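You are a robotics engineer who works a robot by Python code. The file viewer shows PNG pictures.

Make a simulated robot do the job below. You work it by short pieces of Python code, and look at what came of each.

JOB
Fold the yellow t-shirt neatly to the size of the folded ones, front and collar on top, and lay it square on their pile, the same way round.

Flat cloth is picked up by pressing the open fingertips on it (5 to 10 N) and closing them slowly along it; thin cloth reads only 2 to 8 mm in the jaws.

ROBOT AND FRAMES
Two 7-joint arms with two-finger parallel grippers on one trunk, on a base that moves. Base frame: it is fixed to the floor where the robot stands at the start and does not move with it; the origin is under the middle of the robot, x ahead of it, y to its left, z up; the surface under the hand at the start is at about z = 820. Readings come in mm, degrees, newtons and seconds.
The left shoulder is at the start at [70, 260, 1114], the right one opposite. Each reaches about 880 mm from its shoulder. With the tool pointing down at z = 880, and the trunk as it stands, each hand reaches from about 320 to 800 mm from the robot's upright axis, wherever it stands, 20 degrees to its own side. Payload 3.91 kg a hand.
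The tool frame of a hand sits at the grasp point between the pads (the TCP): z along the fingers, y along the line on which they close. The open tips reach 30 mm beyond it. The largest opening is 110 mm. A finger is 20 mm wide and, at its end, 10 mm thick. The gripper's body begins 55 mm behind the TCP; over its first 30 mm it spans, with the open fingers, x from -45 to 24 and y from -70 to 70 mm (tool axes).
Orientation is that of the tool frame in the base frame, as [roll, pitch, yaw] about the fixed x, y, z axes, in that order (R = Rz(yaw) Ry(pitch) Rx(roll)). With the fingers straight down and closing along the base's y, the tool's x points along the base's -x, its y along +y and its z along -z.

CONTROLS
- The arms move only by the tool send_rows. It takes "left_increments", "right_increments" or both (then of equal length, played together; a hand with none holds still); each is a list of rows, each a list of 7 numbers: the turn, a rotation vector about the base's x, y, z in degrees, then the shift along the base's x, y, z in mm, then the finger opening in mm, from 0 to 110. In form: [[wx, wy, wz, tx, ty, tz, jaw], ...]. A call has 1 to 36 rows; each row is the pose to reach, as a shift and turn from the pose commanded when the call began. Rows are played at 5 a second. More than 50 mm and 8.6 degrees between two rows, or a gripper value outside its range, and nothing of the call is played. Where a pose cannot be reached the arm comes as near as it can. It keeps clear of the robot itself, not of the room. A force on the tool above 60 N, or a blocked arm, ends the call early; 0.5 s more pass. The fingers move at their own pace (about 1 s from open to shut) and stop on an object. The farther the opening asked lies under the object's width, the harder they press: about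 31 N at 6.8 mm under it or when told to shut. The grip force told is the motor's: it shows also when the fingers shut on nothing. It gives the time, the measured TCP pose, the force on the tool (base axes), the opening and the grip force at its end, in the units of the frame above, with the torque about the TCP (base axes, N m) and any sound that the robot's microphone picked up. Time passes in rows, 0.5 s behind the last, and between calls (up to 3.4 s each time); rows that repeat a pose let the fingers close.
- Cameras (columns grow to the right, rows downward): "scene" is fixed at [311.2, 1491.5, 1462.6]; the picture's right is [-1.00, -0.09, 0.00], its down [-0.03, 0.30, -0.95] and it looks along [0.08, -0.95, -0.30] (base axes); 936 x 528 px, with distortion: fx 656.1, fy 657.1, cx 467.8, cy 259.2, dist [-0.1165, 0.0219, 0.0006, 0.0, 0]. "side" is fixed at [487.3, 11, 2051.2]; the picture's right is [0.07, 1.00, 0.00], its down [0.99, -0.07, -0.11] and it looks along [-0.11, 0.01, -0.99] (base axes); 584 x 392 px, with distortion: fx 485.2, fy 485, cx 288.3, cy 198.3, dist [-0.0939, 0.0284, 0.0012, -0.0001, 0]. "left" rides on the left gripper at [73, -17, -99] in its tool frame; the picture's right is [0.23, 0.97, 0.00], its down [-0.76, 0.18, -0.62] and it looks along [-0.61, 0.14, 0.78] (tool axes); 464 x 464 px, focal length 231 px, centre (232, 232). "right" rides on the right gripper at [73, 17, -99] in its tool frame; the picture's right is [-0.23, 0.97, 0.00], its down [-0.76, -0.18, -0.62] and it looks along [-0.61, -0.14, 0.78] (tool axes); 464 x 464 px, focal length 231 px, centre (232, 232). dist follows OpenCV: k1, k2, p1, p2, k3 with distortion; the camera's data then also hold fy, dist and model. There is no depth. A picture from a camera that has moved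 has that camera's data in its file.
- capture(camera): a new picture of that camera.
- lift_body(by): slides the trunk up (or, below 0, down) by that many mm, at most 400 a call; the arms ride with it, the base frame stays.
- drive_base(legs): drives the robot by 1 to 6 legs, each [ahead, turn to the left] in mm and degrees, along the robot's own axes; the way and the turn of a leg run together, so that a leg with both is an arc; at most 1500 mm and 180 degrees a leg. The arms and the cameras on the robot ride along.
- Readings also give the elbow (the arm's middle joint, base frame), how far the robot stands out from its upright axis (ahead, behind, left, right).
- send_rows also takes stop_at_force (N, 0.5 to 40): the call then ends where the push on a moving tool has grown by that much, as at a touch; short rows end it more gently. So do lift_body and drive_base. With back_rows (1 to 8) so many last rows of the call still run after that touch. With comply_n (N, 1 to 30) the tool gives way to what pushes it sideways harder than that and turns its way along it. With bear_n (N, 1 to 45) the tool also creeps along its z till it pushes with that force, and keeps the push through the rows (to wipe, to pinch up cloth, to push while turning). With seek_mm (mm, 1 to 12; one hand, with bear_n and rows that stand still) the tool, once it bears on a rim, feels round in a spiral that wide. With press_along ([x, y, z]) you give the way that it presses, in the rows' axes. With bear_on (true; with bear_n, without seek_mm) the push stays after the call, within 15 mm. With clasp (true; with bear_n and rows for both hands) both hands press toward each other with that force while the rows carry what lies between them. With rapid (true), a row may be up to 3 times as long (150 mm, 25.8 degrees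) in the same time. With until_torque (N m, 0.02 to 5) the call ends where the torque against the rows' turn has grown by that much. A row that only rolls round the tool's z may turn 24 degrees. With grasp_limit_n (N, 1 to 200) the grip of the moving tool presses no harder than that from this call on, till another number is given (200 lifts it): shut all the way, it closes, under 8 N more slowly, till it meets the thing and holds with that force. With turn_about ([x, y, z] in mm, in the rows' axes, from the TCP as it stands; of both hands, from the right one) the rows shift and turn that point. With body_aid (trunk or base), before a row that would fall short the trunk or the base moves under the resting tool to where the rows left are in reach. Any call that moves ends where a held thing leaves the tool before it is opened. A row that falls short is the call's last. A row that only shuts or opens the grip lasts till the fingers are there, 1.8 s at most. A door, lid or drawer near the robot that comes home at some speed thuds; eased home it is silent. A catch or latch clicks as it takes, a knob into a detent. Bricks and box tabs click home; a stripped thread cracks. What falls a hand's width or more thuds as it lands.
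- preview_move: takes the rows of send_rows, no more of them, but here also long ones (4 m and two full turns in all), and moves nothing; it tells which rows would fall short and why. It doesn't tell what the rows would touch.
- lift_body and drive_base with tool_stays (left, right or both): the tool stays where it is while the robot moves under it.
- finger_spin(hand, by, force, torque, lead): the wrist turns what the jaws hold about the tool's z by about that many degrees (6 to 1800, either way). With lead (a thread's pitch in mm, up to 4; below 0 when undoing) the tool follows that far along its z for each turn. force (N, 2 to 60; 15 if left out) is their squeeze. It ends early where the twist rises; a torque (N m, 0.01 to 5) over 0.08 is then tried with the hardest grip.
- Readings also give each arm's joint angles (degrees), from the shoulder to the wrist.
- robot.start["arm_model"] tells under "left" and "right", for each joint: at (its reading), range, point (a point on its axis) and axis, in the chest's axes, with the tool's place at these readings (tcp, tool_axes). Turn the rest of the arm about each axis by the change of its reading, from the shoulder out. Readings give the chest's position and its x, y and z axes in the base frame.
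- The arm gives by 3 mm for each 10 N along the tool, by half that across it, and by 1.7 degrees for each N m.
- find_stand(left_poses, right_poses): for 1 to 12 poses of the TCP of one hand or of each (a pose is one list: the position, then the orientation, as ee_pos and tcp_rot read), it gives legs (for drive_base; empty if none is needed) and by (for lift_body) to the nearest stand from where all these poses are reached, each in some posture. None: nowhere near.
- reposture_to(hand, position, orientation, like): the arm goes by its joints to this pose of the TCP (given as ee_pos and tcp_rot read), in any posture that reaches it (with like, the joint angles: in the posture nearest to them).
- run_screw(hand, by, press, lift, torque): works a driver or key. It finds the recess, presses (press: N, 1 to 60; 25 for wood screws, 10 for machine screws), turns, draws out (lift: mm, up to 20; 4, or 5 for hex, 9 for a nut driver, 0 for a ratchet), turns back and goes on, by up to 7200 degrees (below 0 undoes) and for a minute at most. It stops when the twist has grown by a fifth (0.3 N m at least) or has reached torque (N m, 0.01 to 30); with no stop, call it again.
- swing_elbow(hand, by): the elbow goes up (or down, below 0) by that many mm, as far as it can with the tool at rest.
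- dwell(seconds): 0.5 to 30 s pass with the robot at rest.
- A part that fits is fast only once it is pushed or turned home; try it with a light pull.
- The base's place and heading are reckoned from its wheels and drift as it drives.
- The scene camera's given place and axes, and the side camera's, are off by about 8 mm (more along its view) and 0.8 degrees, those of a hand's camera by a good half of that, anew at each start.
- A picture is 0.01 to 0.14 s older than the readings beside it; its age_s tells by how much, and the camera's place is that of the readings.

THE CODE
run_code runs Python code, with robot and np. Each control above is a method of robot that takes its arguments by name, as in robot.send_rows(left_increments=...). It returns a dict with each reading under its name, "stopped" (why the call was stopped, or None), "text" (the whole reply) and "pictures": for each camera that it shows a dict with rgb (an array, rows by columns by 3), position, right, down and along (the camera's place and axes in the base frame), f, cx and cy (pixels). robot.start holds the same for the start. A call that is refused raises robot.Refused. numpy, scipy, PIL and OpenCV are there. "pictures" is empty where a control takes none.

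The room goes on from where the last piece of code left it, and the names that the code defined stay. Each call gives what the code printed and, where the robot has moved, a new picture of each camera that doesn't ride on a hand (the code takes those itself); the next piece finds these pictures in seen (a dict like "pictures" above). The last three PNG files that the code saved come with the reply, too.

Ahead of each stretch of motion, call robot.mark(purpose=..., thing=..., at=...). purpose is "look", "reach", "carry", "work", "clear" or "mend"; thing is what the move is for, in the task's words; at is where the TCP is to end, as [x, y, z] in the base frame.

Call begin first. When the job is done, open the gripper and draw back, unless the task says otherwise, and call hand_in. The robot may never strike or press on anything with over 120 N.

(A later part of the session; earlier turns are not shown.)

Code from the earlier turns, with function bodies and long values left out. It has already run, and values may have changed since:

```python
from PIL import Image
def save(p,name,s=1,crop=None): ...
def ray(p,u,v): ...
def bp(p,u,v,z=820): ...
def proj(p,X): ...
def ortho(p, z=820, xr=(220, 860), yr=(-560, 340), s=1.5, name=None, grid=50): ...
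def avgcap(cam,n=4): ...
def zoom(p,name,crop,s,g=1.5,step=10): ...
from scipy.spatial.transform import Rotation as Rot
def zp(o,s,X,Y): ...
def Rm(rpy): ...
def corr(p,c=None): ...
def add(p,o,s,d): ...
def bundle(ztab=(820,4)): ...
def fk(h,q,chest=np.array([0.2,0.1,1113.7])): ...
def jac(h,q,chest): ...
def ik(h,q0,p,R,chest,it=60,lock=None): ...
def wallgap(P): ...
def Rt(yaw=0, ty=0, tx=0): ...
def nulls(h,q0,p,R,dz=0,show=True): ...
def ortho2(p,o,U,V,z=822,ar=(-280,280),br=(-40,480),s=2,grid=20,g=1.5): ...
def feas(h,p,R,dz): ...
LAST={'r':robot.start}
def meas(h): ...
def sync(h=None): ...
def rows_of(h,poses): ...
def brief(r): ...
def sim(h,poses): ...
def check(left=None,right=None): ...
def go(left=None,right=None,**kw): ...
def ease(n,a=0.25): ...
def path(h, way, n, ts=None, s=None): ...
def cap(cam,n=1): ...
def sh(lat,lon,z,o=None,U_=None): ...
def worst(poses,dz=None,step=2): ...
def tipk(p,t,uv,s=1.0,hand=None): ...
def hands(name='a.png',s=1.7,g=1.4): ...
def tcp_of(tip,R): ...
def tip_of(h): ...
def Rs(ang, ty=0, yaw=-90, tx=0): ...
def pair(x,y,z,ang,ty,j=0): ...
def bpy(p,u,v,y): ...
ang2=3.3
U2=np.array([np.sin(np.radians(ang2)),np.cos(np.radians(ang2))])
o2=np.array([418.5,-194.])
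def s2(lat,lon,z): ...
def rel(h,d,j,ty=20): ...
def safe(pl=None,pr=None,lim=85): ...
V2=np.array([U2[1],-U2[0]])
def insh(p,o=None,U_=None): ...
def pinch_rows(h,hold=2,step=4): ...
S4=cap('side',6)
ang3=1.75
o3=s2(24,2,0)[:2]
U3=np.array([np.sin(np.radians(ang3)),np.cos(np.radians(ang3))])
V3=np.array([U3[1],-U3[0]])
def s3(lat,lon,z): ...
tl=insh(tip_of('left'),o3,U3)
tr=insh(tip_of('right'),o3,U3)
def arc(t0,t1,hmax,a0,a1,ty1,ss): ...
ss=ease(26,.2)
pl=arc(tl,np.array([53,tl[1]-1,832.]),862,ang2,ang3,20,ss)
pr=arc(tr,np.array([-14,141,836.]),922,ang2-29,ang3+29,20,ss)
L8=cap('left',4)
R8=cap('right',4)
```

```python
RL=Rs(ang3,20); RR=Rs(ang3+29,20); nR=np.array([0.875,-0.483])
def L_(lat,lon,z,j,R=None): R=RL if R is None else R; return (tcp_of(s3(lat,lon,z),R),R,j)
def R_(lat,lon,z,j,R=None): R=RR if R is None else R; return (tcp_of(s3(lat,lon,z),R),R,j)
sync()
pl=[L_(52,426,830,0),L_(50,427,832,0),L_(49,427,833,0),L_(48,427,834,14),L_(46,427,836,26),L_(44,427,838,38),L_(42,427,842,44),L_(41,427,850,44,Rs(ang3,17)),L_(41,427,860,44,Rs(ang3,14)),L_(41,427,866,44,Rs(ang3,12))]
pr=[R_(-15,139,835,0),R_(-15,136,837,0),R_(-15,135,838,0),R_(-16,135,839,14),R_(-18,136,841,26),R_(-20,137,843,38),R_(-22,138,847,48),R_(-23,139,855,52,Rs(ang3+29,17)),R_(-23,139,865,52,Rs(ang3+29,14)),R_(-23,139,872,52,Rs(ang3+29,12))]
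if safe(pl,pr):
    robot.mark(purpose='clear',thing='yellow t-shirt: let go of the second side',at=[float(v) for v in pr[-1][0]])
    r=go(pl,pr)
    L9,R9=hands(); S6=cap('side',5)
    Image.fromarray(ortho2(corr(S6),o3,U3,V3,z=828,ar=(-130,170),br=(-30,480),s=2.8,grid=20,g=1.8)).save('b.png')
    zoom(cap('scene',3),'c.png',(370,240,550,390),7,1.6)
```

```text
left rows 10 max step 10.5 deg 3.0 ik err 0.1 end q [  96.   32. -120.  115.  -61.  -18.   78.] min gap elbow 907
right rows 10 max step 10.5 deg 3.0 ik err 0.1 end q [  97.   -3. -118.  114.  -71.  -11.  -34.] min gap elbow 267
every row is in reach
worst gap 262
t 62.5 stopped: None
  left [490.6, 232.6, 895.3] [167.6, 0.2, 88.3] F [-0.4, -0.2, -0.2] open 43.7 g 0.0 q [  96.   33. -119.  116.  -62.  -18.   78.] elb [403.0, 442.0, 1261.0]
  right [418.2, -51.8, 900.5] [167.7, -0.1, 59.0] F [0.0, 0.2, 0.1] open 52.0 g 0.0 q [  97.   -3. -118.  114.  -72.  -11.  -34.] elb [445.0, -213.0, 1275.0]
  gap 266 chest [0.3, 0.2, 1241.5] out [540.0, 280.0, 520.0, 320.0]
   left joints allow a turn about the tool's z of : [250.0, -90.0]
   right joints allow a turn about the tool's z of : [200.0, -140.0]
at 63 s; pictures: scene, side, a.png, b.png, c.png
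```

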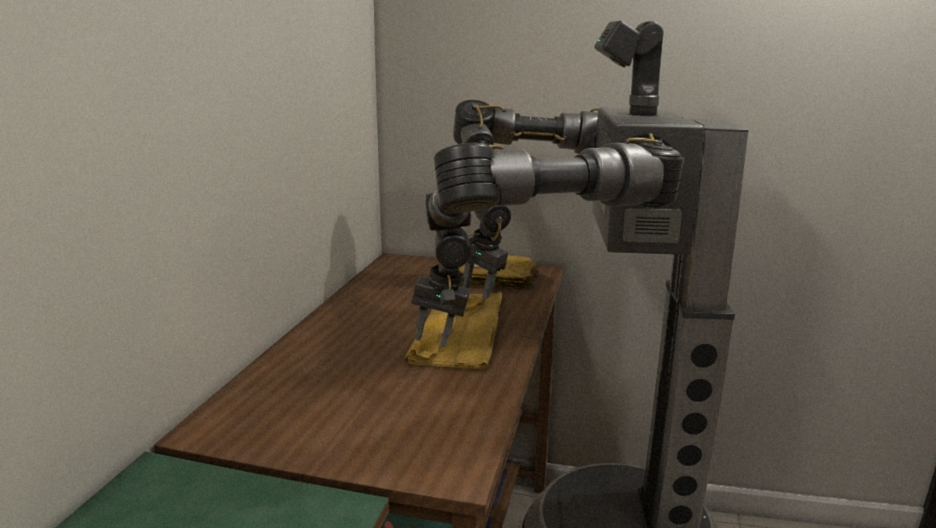

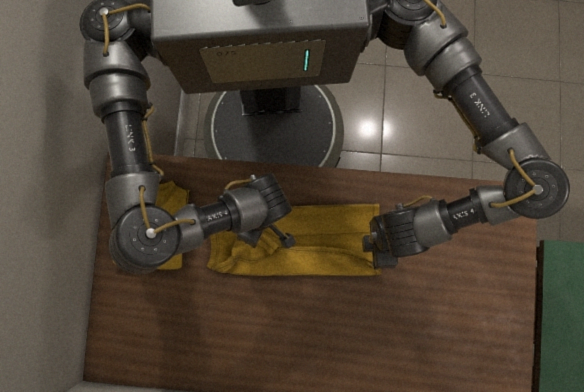

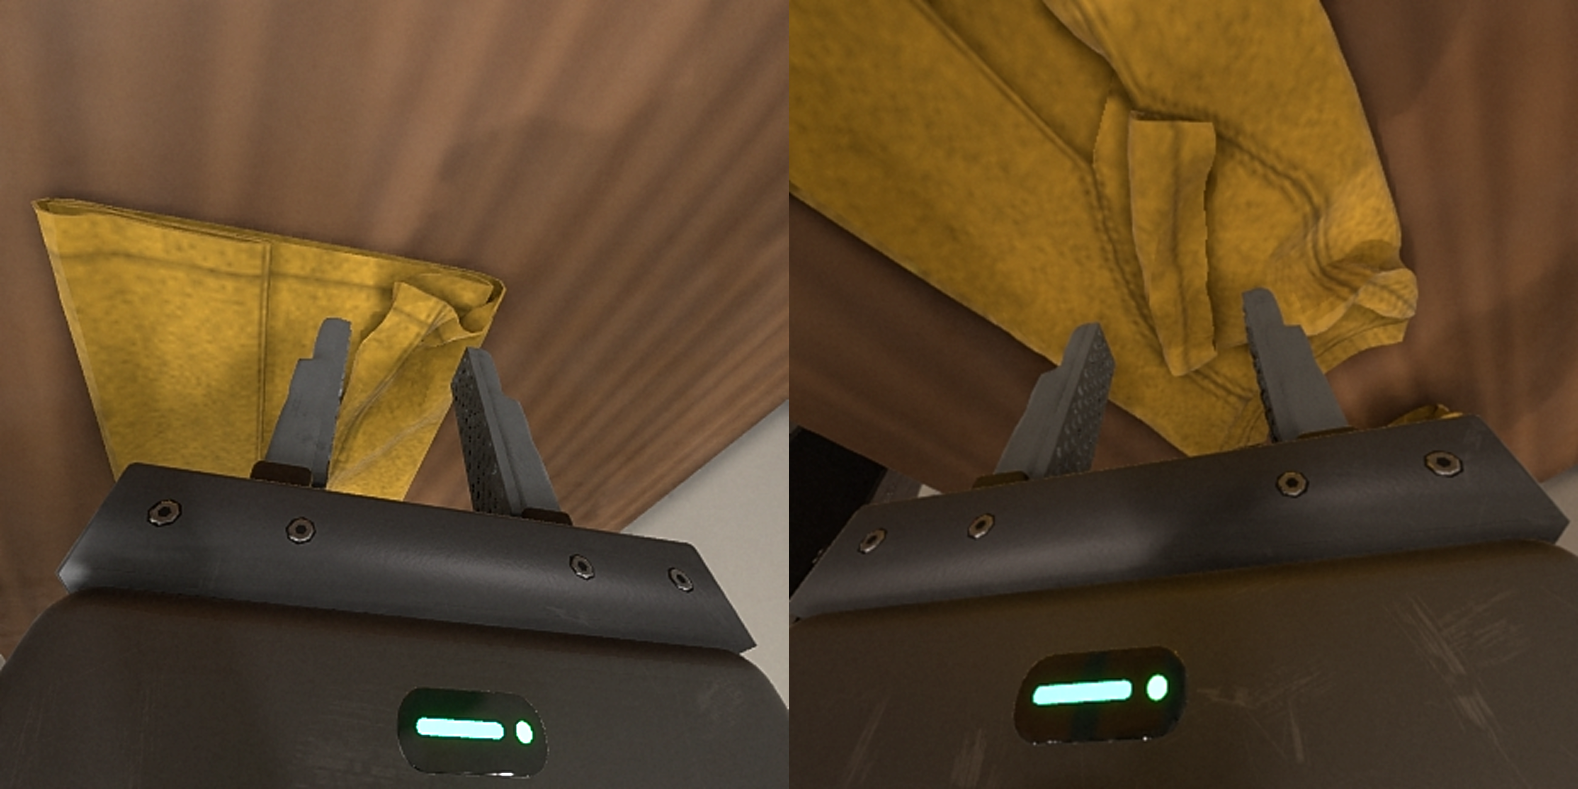

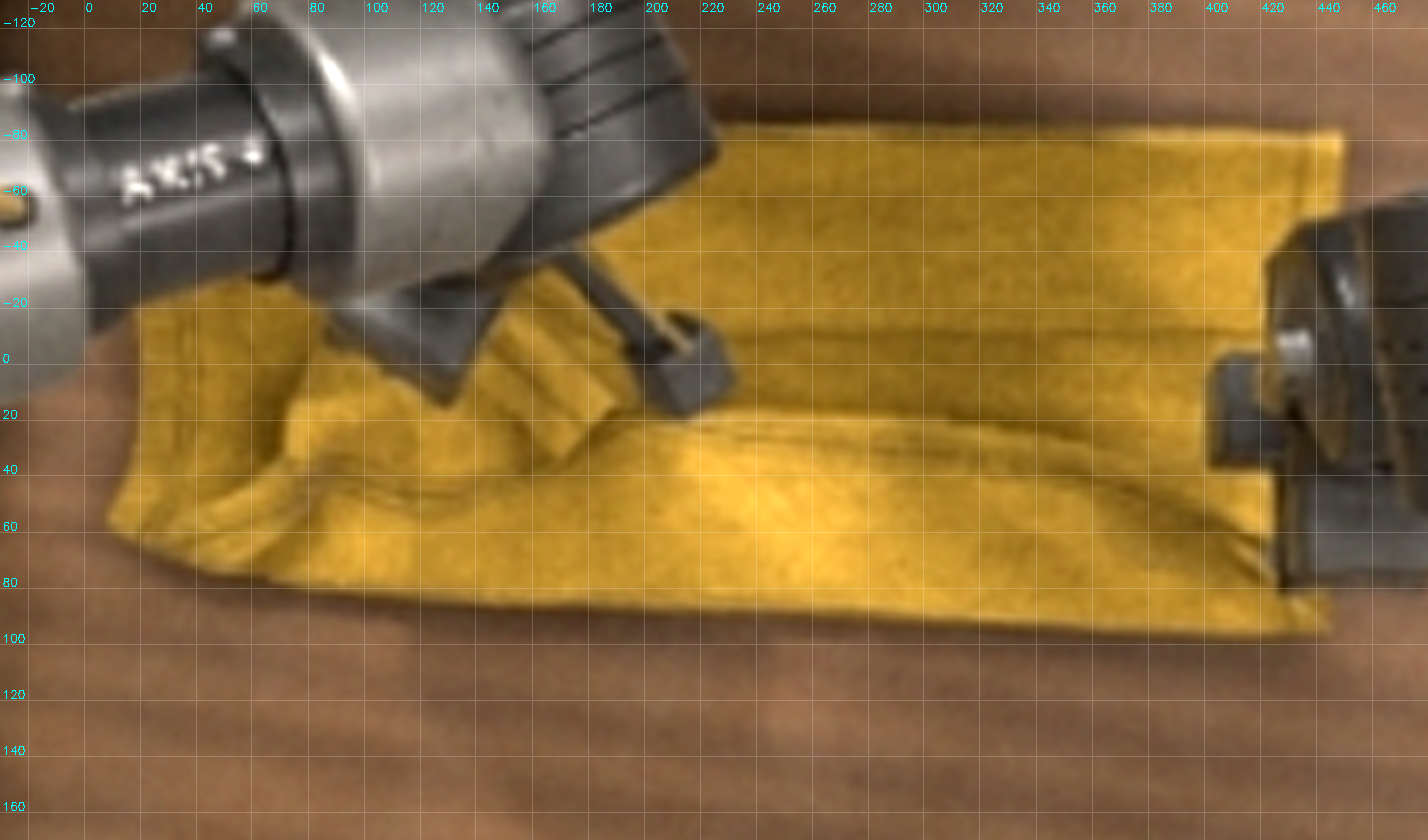

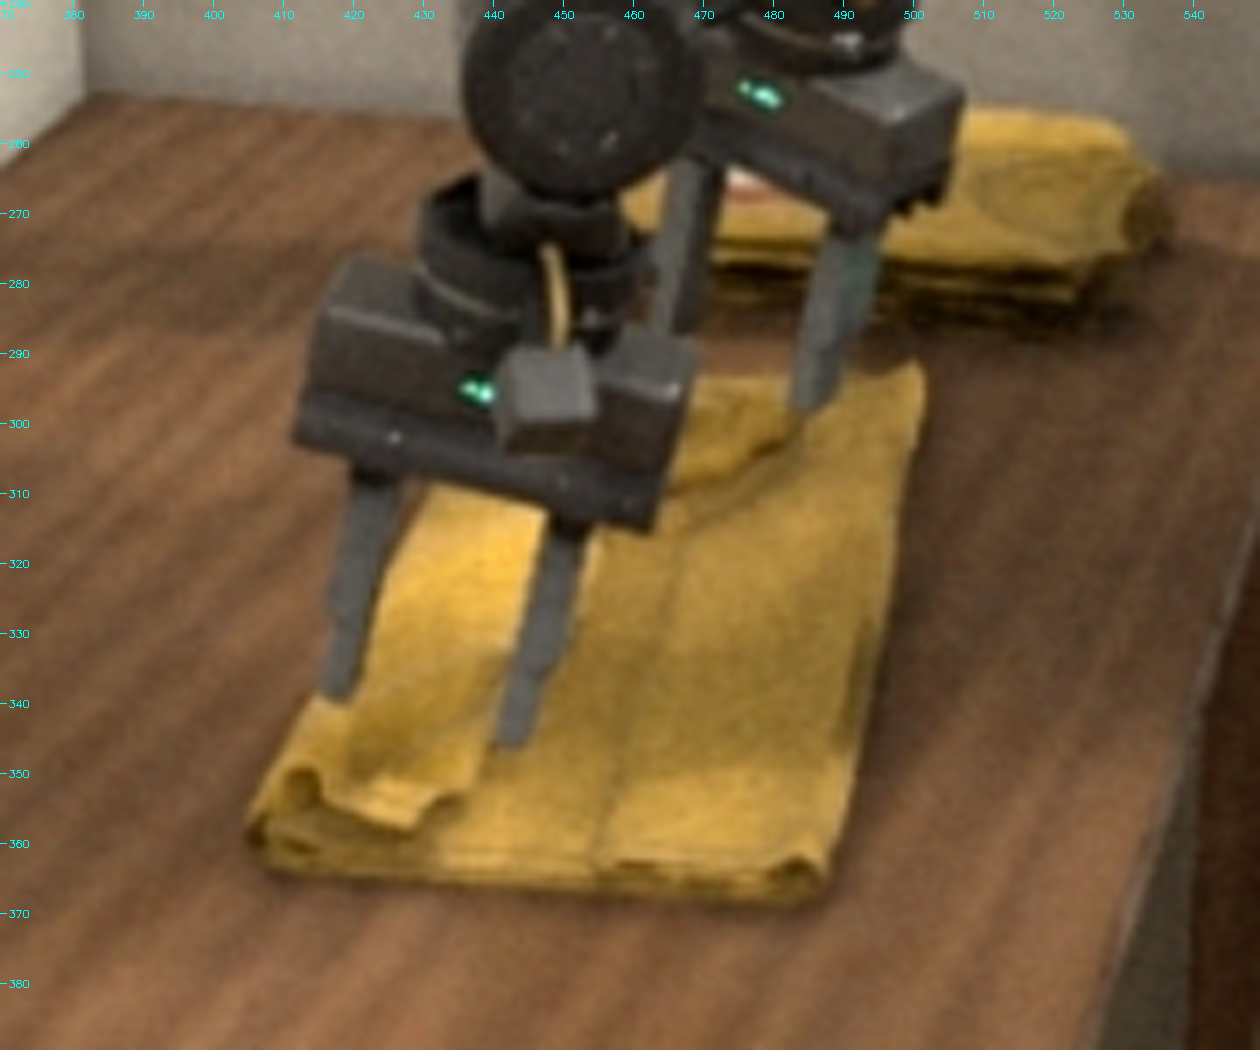

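```python
L9=cap('left',4); R9=cap('right',4)
zoom(L9,'a.png',(180,140,310,290),7,1.9)
zoom(R9,'b.png',(160,30,400,270),5,1.9)
Image.fromarray(np.hstack([ortho2(corr(R9),o3,U3,V3,z=830,ar=(-100,110),br=(-10,230),s=4,grid=10,g=1.8),ortho2(corr(L9),o3,U3,V3,z=830,ar=(-100,110),br=(330,470),s=4,grid=10,g=1.8)])).save('c.png')
```

```text
at 63 s; pictures: a.png, b.png, c.png
```

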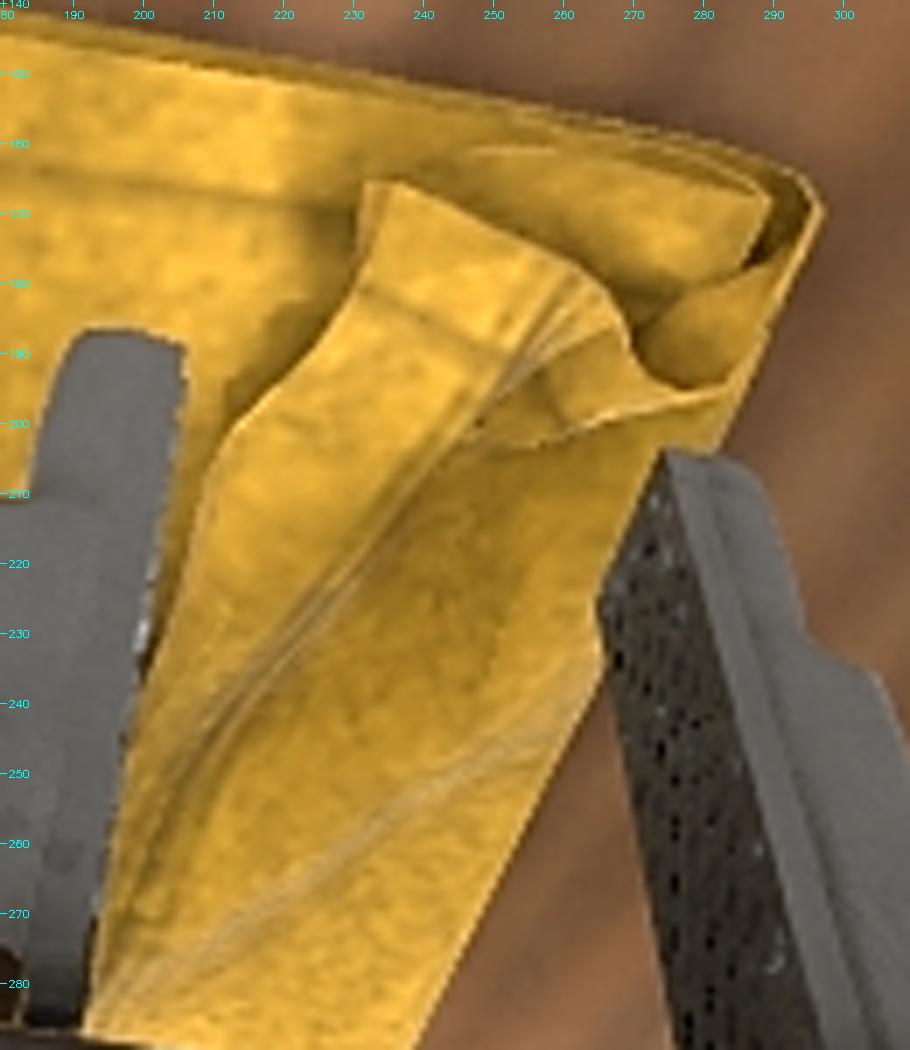

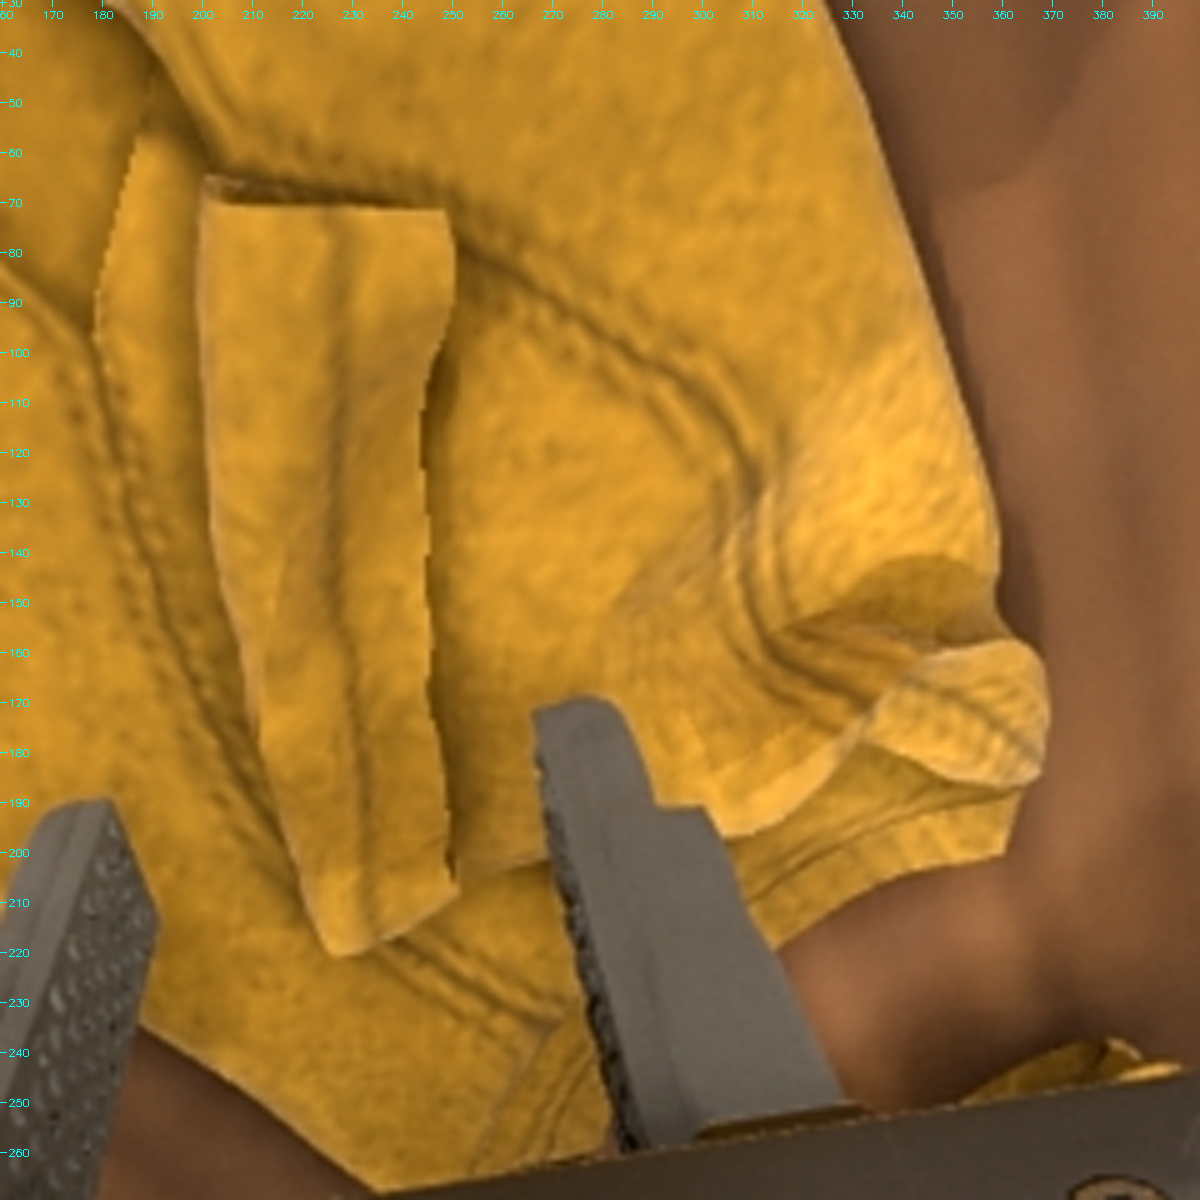

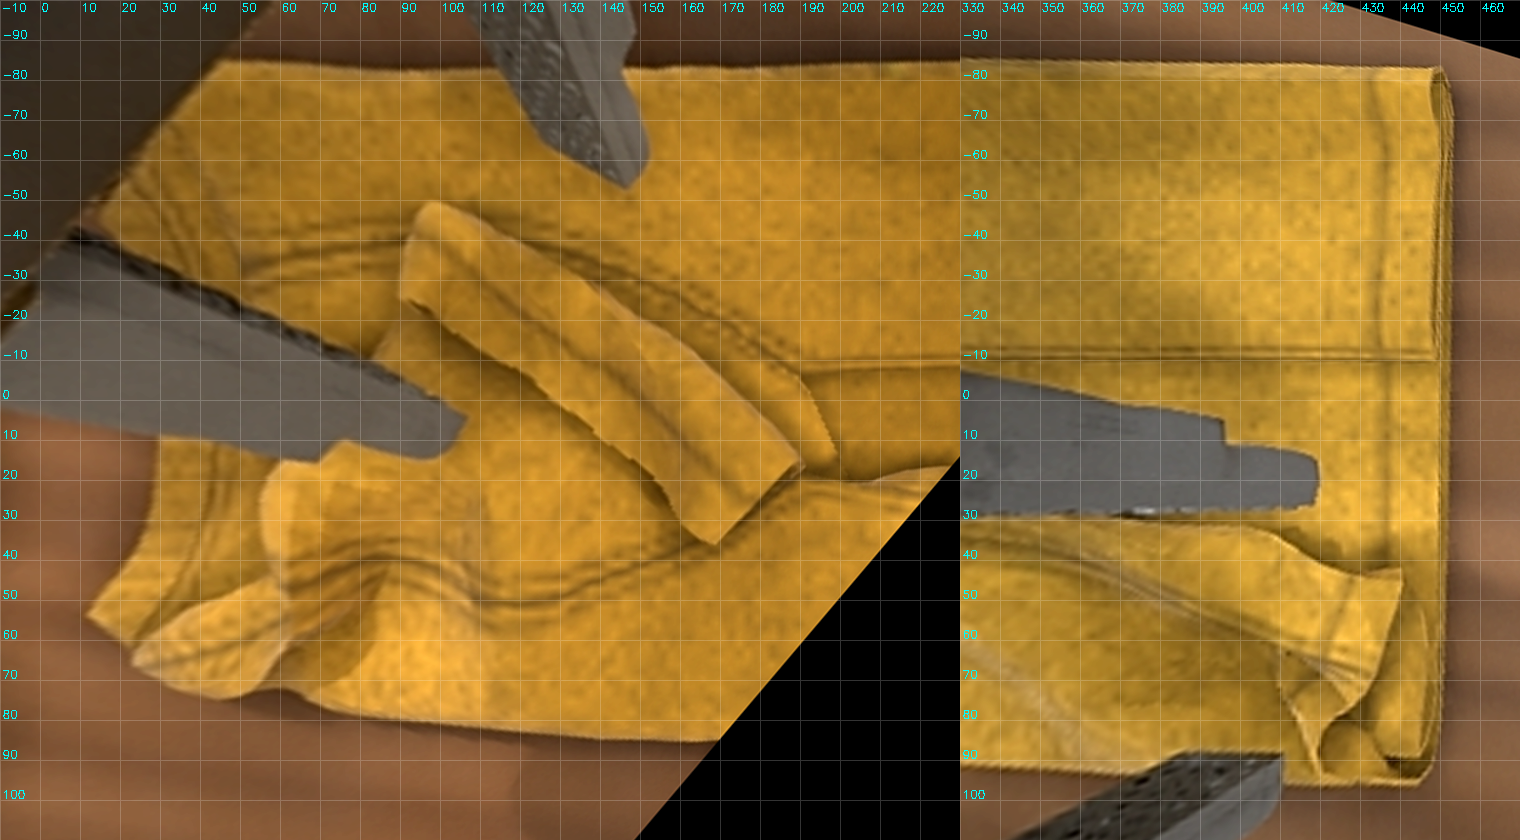

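```python
RvL=Rs(ang3,0); RvR=Rs(ang3+35,0)
wl=[L_(85,431,862,6,Rs(ang3,4)),L_(99,432,846,0,RvL),L_(92,432,834,0,RvL),L_(80,432,827.5,0,RvL),L_(60,432,826.7,0,RvL),L_(22,432,826.7,0,RvL),L_(10,432,834,0,RvL),L_(4,432,856,0,RvL)]
wr=[R_(12,131,864,8,Rs(ang3+33,4)),R_(21,126,848,0,RvR),R_(20,126,836,0,RvR),R_(14,130,831,0,RvR),R_(-2,141,830.3,0,RvR),R_(-38,166,829.6,0,RvR),R_(-48,172,838,0,RvR),R_(-50,170,864,0,RvR)]
ts=np.array([0,.16,.27,.36,.44,.56,.80,.89,1.]); ss=np.linspace(0,1,33)[1:]
pl=path('left',wl,32,ts=ts,s=ss); pr=path('right',wr,32,ts=ts,s=ss)
def look(tag='',o=None,U_=None,z=828):
    global La,Ra,Sa,Ca
    o=o3 if o is None else o; U_=U3 if U_ is None else U_
    La,Ra=hands(); Sa=cap('side',5); Ca=cap('scene',3)
    Image.fromarray(ortho2(corr(Sa),o,U_,np.array([U_[1],-U_[0]]),z=z,ar=(-130,140),br=(-30,480),s=2.8,grid=20,g=1.8)).save('b.png')
    zoom(Ca,'c.png',(370,240,550,390),7,1.6)
if safe(pl,pr):
    robot.mark(purpose='work',thing='yellow t-shirt: smooth the doubled cuff and hem edge flat',at=[float(v) for v in pr[-1][0]])
    r=go(pl,pr); look()
```

```text
left rows 32 max step 11.8 deg 1.6 ik err 0.1 end q [  95.   32. -119.  113.  -64.   -6.   76.] min gap elbow 869
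right rows 32 max step 10.0 deg 1.7 ik err 0.1 end q [  94.   -0. -113.  110.  -67.   -4.  -35.] min gap elbow 204
every row is in reach
worst gap 182
t 69.6 stopped: None
  left [459.3, 238.2, 885.3] [179.9, 0.1, 88.2] F [-0.5, 0.0, 0.0] open 0.0 g 24.2 q [  95.   32. -119.  113.  -64.   -6.   76.] elb [404.0, 440.0, 1257.0]
  right [397.5, -23.4, 893.1] [179.8, -0.2, 53.1] F [0.1, 0.2, -0.2] open 0.0 g 23.9 q [  94.   -0. -113.  110.  -67.   -5.  -34.] elb [448.0, -231.0, 1254.0]
  gap 249 chest [0.3, 0.2, 1243.1] out [520.0, 280.0, 520.0, 330.0]
   left joints allow a turn about the tool's z of : [250.0, -100.0]
   right joints allow a turn about the tool's z of : [210.0, -140.0]
at 70 s; pictures: scene, side, a.png, b.png, c.png
```

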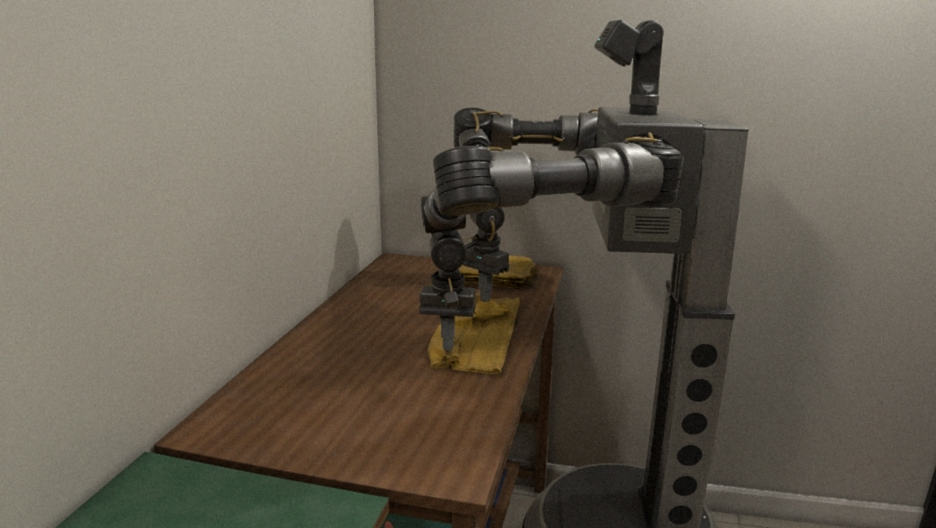

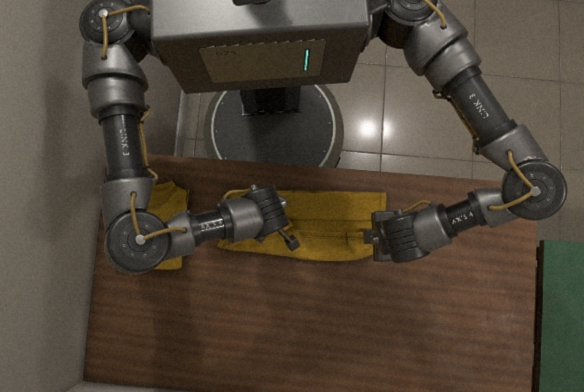

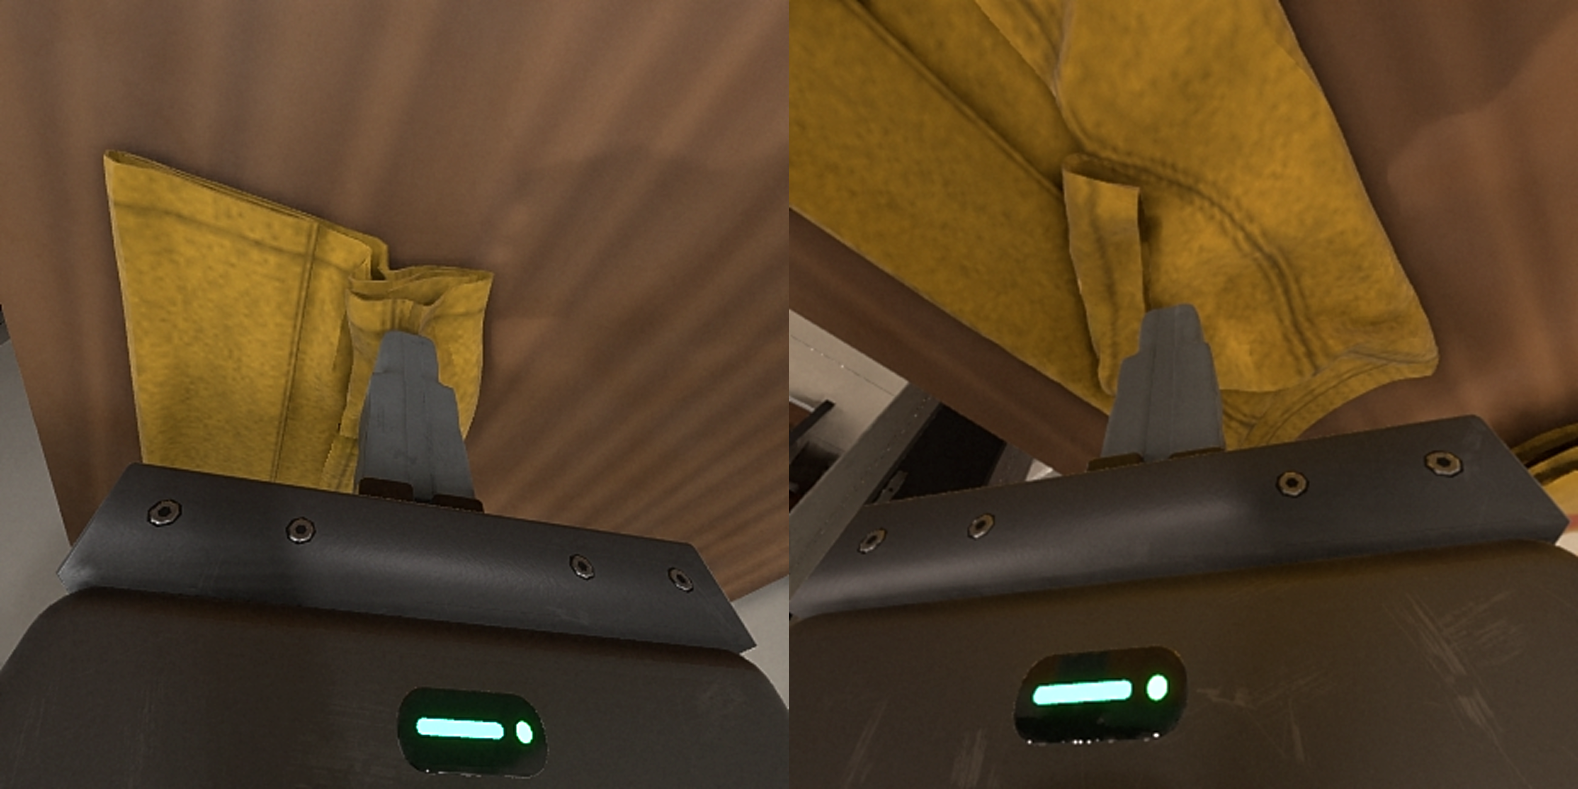

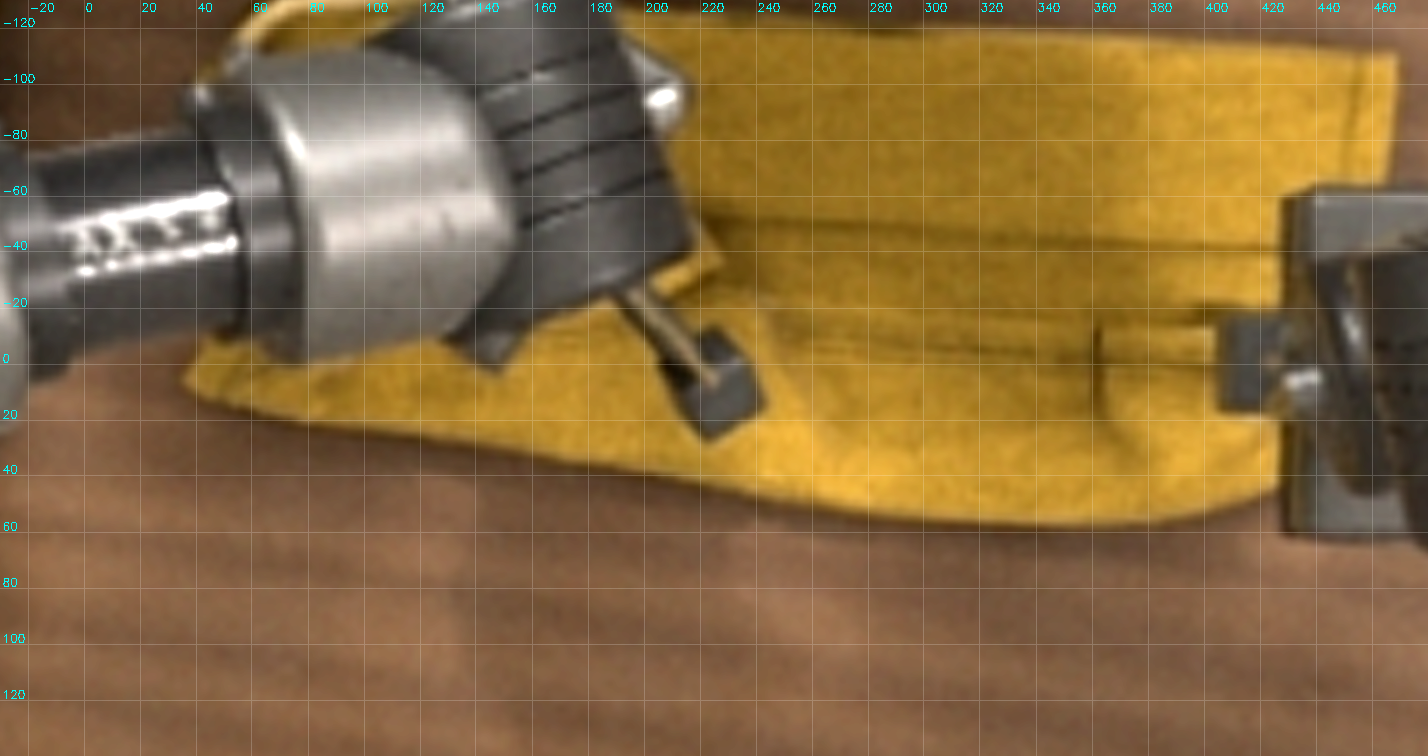

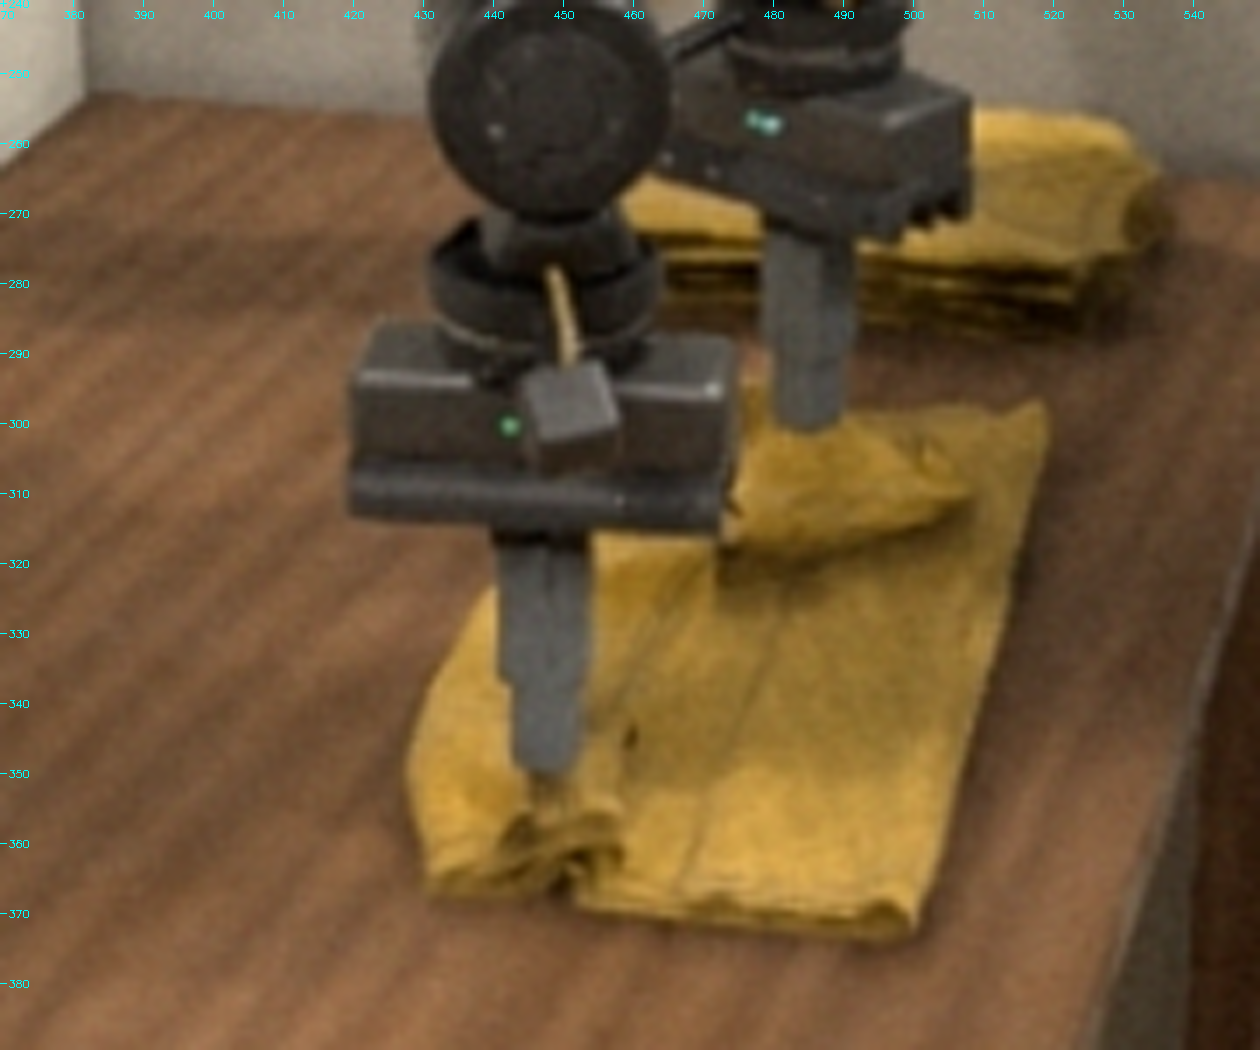

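```python
# pile frame: origin at collar middle, UP from collar to fold end
angP=97.5
def Rg(ang,lean=0,ty=0,cam=+1):
    # closing along the strip axis U(ang); hand leans toward -V by lean; fingers point toward +U by ty; camera on the +V (cam=+1) or -V side
    base=Rt(180 if cam>0 else 0)
    return Rot.from_euler('z',-ang,degrees=True).as_matrix()@Rot.from_euler('x',ty,degrees=True).as_matrix()@Rot.from_euler('y',-lean,degrees=True).as_matrix()@base
print(np.round(Rg(97.5,25,0,1),2))
qR=np.array(LAST['r']['right_joint angles']); qL=np.array(LAST['r']['left_joint angles'])
for dz in (130,250):
  for lean in (10,20,30,40):
    s=f'dz {dz} lean {lean}: '
    for tip,ty in (((275,-352,1090),0),((380,-366,980),0),((470,-378,868),-10)):
        R=Rg(angP,lean,ty,1); q0=qR.copy(); q0[6]=60
        o=nulls('right',q0,tcp_of(tip,R),R,dz,False)
        if o:
            g=[wallgap(pt[3]) for _,pt in o]; j3=[q[2] for q,_ in o]
            s+=f' | gap {g[0]:.0f}..{min(g):.0f}..{g[-1]:.0f} j3 {j3[0]:.0f}..{j3[-1]:.0f} j7 {o[0][0][6]:.0f}'
        else: s+=' | none'
    print(s)
  for lean in (20,30,40,50):
    s=f'LEFT dz {dz} lean {lean}: '
    for tip,ty in (((290,-243,1090),0),((395,-257,980),0),((485,-269,868),-10)):
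        R=Rg(angP,lean,ty,-1)
        q,e,pts=ik('left',qL,tcp_of(tip,R),R,np.array([0,0,1113.7+dz]),200); s+=f' | e {e:.0f} {np.round(q)}'
    print(s)
```

```text
[[-0.12 -0.99 -0.06]
 [-0.9   0.13 -0.42]
 [ 0.42 -0.   -0.91]]
dz 130 lean 10:  | none | gap -26..-67..-67 j3 -144..-117 j7 89 | gap 30..-18..-18 j3 -145..-111 j7 68
dz 130 lean 20:  | none | gap 45..-5..-5 j3 -146..-124 j7 98 | gap 73..31..31 j3 -144..-121 j7 72
dz 130 lean 30:  | none | gap 106..62..62 j3 -145..-130 j7 105 | gap 119..90..90 j3 -144..-132 j7 75
dz 130 lean 40:  | none | gap 171..130..130 j3 -147..-136 j7 110 | gap 163..147..147 j3 -145..-139 j7 77
LEFT dz 130 lean 20:  | e 0 [115. -23. -86.  96. -62.  13. 120.] | e 23 [ 90. -23. -87.  73. -74.   1.  88.] | e 253 [  97.  -23. -128.   62.  -42.   54.   94.]
LEFT dz 130 lean 30:  | e 0 [110. -17. -86. 105. -56.   3. 121.] | e 0 [ 94. -16. -97.  85. -52.   2.  96.] | e 105 [  88.  -23. -125.   53.  -34.   41.   89.]
LEFT dz 130 lean 40:  | e 0 [104. -12. -87. 111. -50.  -6. 119.] | e 0 [ 89. -10. -96.  91. -44.  -3.  92.] | e 0 [  78.  -20. -105.   46.  -41.   25.   71.]
LEFT dz 130 lean 50:  | e 0 [ 97.  -7. -88. 117. -43. -15. 112.] | e 0 [ 82.  -4. -95.  95. -36.  -6.  85.] | e 0 [  73.  -13. -102.   53.  -33.   23.   70.]
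dz 250 lean 10:  | none | gap -7..-62..-62 j3 -147..-112 j7 87 | gap 52..-2..-2 j3 -144..-95 j7 65
dz 250 lean 20:  | none | gap 55..2..2 j3 -146..-123 j7 97 | gap 95..45..45 j3 -144..-110 j7 69
dz 250 lean 30:  | none | gap 113..76..76 j3 -145..-133 j7 106 | gap 140..99..99 j3 -144..-122 j7 71
dz 250 lean 40:  | none | gap 164..144..144 j3 -145..-139 j7 111 | gap 184..160..160 j3 -146..-133 j7 72
LEFT dz 250 lean 20:  | e 32 [ 88. -23. -87.  95. -76.  -7. 109.] | e 28 [ 74. -23. -92.  65. -69. -10.  75.] | e 339 [  84.  -23. -134.   57.  -42.   55.   89.]
LEFT dz 250 lean 30:  | e 0 [ 93. -19. -96. 103. -55. -11. 112.] | e 0 [  80.  -18. -105.   77.  -46.   -4.   84.] | e 184 [  70.  -23. -121.   39.  -47.   39.   69.]
LEFT dz 250 lean 40:  | e 0 [ 87. -12. -97. 109. -47. -19. 105.] | e 0 [  75.  -11. -103.   82.  -37.   -7.   78.] | e 96 [  70.  -23. -138.   39.   -9.   42.   93.]
LEFT dz 250 lean 50:  | e 0 [ 79.  -6. -97. 112. -38. -24.  94.] | e 0 [  69.   -5. -102.   84.  -28.   -7.   70.] | e 25 [  61.  -23. -120.   26.  -20.   39.   69.]
at 70 s; pictures: none, as the robot has not moved
```

```python
import time
def toB(p,R,b):
    Rz=Rot.from_euler('z',b[2],degrees=True).as_matrix()
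    return Rz.T@(np.asarray(p,float)-[b[0],b[1],0]),Rz.T@R,Rz
def family(h,q0,p,R,b,dz):
    pb,Rb,Rz=toB(p,R,b); o=nulls(h,q0,pb,Rb,dz,False)
    return [(q,pt@Rz.T+[b[0],b[1],0]) for q,pt in o]
def seeds(h,fam):
    if fam=='up': return [[100,10,-125,100,-60,j6,j7] for j6 in(0,50) for j7 in(-90,0,90)]
    return [[10,10,0,90,0,j6,j7] for j6 in(-80,) for j7 in(-90,0,90)]+[[0,20,-30,100,-30,-80,0]]
def fam(h,f,p,R,b,dz):
    for s in seeds(h,f):
        o=family(h,s,p,R,b,dz)
        if o and ((f=='up')==(min(q[2] for q,_ in o)<-100)): return o
    return []
PP={'right':[(275,-352,1090),(375,-365,985),(470,-378,868)],'left':[(290,-240,1090),(390,-253,985),(485,-266,868)]}
t0=time.time()
for th in (0,-20):
  for dz in (130,300):
    for lean in (15,30):
      for tys in ((-35,-20,0),(0,0,0)):
        s=f'R up th {th} dz {dz} lean {lean} ty {tys[0]}: '
        for tip,ty in zip(PP['right'],tys):
            R=Rg(angP,lean,ty,1); o=fam('right','up',tcp_of(tip,R),R,(0,0,th),dz)
            if o:
                g=[wallgap(pt[3]) for _,pt in o]; j3=[q[2] for q,_ in o]; s+=f' | gap {g[0]:.0f}..{min(g):.0f} j3 {j3[0]:.0f}..{j3[-1]:.0f}'
            else: s+=' | none'
        print(s)
print(time.time()-t0)
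```

```text
R up th 0 dz 130 lean 15 ty -35:  | gap 16..-25 j3 -146..-127 | gap 26..-13 j3 -146..-126 | gap 35..-17 j3 -145..-114
R up th 0 dz 130 lean 15 ty 0:  | none | gap 5..-37 j3 -144..-120 | gap 35..-17 j3 -145..-114
R up th 0 dz 130 lean 30 ty -35:  | gap 94..52 j3 -144..-129 | gap 102..69 j3 -145..-133 | gap 112..73 j3 -145..-129
R up th 0 dz 130 lean 30 ty 0:  | none | gap 108..64 j3 -145..-130 | gap 112..73 j3 -145..-129
R up th 0 dz 300 lean 15 ty -35:  | gap 22..-23 j3 -145..-121 | gap 49..-6 j3 -146..-116 | gap 71..-1 j3 -146..-81
R up th 0 dz 300 lean 15 ty 0:  | none | gap 29..-30 j3 -146..-115 | gap 71..-1 j3 -146..-81
R up th 0 dz 300 lean 30 ty -35:  | gap 107..63 j3 -145..-130 | gap 122..82 j3 -146..-131 | gap 143..79 j3 -147..-109
R up th 0 dz 300 lean 30 ty 0:  | none | gap 118..81 j3 -145..-133 | gap 143..79 j3 -147..-109
R up th -20 dz 130 lean 15 ty -35:  | gap 90..33 j3 -145..-126 | gap 84..31 j3 -145..-123 | gap 85..18 j3 -147..-110
R up th -20 dz 130 lean 15 ty 0:  | gap 69..-44 j3 -144..-105 | gap 73..-24 j3 -147..-112 | gap 85..18 j3 -147..-110
R up th -20 dz 130 lean 30 ty -35:  | gap 164..108 j3 -145..-131 | gap 147..107 j3 -145..-132 | gap 142..98 j3 -145..-125
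R up th -20 dz 130 lean 30 ty 0:  | gap 178..49 j3 -145..-113 | gap 142..66 j3 -145..-123 | gap 142..98 j3 -145..-125
R up th -20 dz 300 lean 15 ty -35:  | gap 74..16 j3 -146..-124 | gap 83..36 j3 -145..-119 | gap 100..54 j3 -146..0
R up th -20 dz 300 lean 15 ty 0:  | gap 57..-31 j3 -145..-116 | gap 56..-20 j3 -146..-112 | gap 100..54 j3 -146..0
R up th -20 dz 300 lean 30 ty -35:  | gap 137..95 j3 -145..-132 | gap 146..115 j3 -147..-133 | gap 165..91 j3 -146..-5
R up th -20 dz 300 lean 30 ty 0:  | gap 161..74 j3 -146..-125 | gap 130..71 j3 -146..-126 | gap 165..91 j3 -146..-5
3.7072627544403076
at 70 s; pictures: none, as the robot has not moved
```

```python
for th in (-25,-35):
  for dz in (130,):
    for lean in (15,22,30):
        s=f'R th {th} dz {dz} lean {lean}: '
        for tip,ty in zip(PP['right'],(-35,-22,-10)):
            R=Rg(angP,lean,ty,1); o=fam('right','up',tcp_of(tip,R),R,(0,0,th),dz)
            if o:
                g=[wallgap(pt[3]) for _,pt in o]; j3=[q[2] for q,_ in o]; s+=f' | gap {g[0]:.0f}..{min(g):.0f} j3 {j3[0]:.0f}..{j3[-1]:.0f} j4 {o[0][0][3]:.0f} j7 {o[0][0][6]:.0f}'
            else: s+=' | none'
        print(s)
    for lean in (25,35,45):
        s=f'L th {th} dz {dz} lean {lean}: '
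        for tip,ty in zip(PP['left'],(-35,-22,-10)):
            R=Rg(angP,lean,ty,-1); o=fam('left','up',tcp_of(tip,R),R,(0,0,th),dz)
            s+=f' | {np.round(o[len(o)//2][0])}' if o else ' | none'
        print(s)
La=cap('left',3); Ra=cap('right',3)
Image.fromarray(np.hstack([ortho2(corr(Ra),o3,U3,V3,z=829,ar=(-150,70),br=(10,270),s=3.5,grid=10,g=1.8),ortho2(corr(La),o3,U3,V3,z=829,ar=(-150,70),br=(330,490),s=3.5,grid=10,g=1.8)])).save('a.png')
Image.fromarray(ortho2(corr(Sa),o3,U3,V3,z=828,ar=(-170,90),br=(-10,490),s=2.8,grid=20,g=1.8)).save('b.png')
```

```text
R th -25 dz 130 lean 15:  | gap 117..54 j3 -147..-128 j4 107 j7 61 | gap 106..58 j3 -146..-125 j4 90 j7 61 | gap 117..87 j3 -147..-119 j4 66 j7 56
R th -25 dz 130 lean 22:  | gap 147..88 j3 -146..-130 j4 107 j7 60 | gap 130..91 j3 -145..-130 j4 89 j7 60 | gap 141..119 j3 -145..-126 j4 62 j7 53
R th -25 dz 130 lean 30:  | gap 180..126 j3 -146..-132 j4 108 j7 59 | gap 166..131 j3 -147..-134 j4 89 j7 60 | gap 171..159 j3 -146..-135 j4 56 j7 50
L th -25 dz 130 lean 25:  | [ 108.   12. -102.  111.  -33.   27.  139.] | [  98.   12. -105.   99.  -44.   18.  116.] | [  85.   10. -105.   79.  -48.    8.   91.]
L th -25 dz 130 lean 35:  | [ 104.   18. -100.  118.  -30.   15.  140.] | [  93.   18. -101.  105.  -40.    9.  114.] | [ 77.  17. -96.  85. -45.   2.  85.]
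L th -25 dz 130 lean 45:  | [ 96.  22. -95. 124. -30.   2. 137.] | [ 86.  24. -97. 110. -34.   1. 110.] | [ 67.  22. -86.  88. -41.  -2.  77.]
R th -35 dz 130 lean 15:  | gap 150..107 j3 -146..-132 j4 94 j7 51 | gap 137..108 j3 -146..-131 j4 75 j7 51 | none
R th -35 dz 130 lean 22:  | gap 178..136 j3 -145..-134 j4 95 j7 49 | gap 151..137 j3 -142..-135 j4 71 j7 44 | none
R th -35 dz 130 lean 30:  | gap 169..169 j3 -135..-135 j4 92 j7 40 | none | none
L th -35 dz 130 lean 25:  | [107.  25. -99. 121. -37.  20. 144.] | [  99.   25. -106.  110.  -44.   12.  121.] | [  82.   25. -100.   92.  -51.    1.   95.]
L th -35 dz 130 lean 35:  | [100.  30. -94. 128. -37.   8. 144.] | [ 91.  32. -98. 116. -42.   3. 118.] | [ 73.  31. -91.  96. -46.  -5.  88.]
L th -35 dz 130 lean 45:  | [ 95.  34. -92. 134. -33.  -4. 142.] | [ 81.  38. -91. 120. -39.  -6. 112.] | [ 65.  36. -85.  99. -38.  -7.  81.]
at 70 s; pictures: a.png, b.png
```

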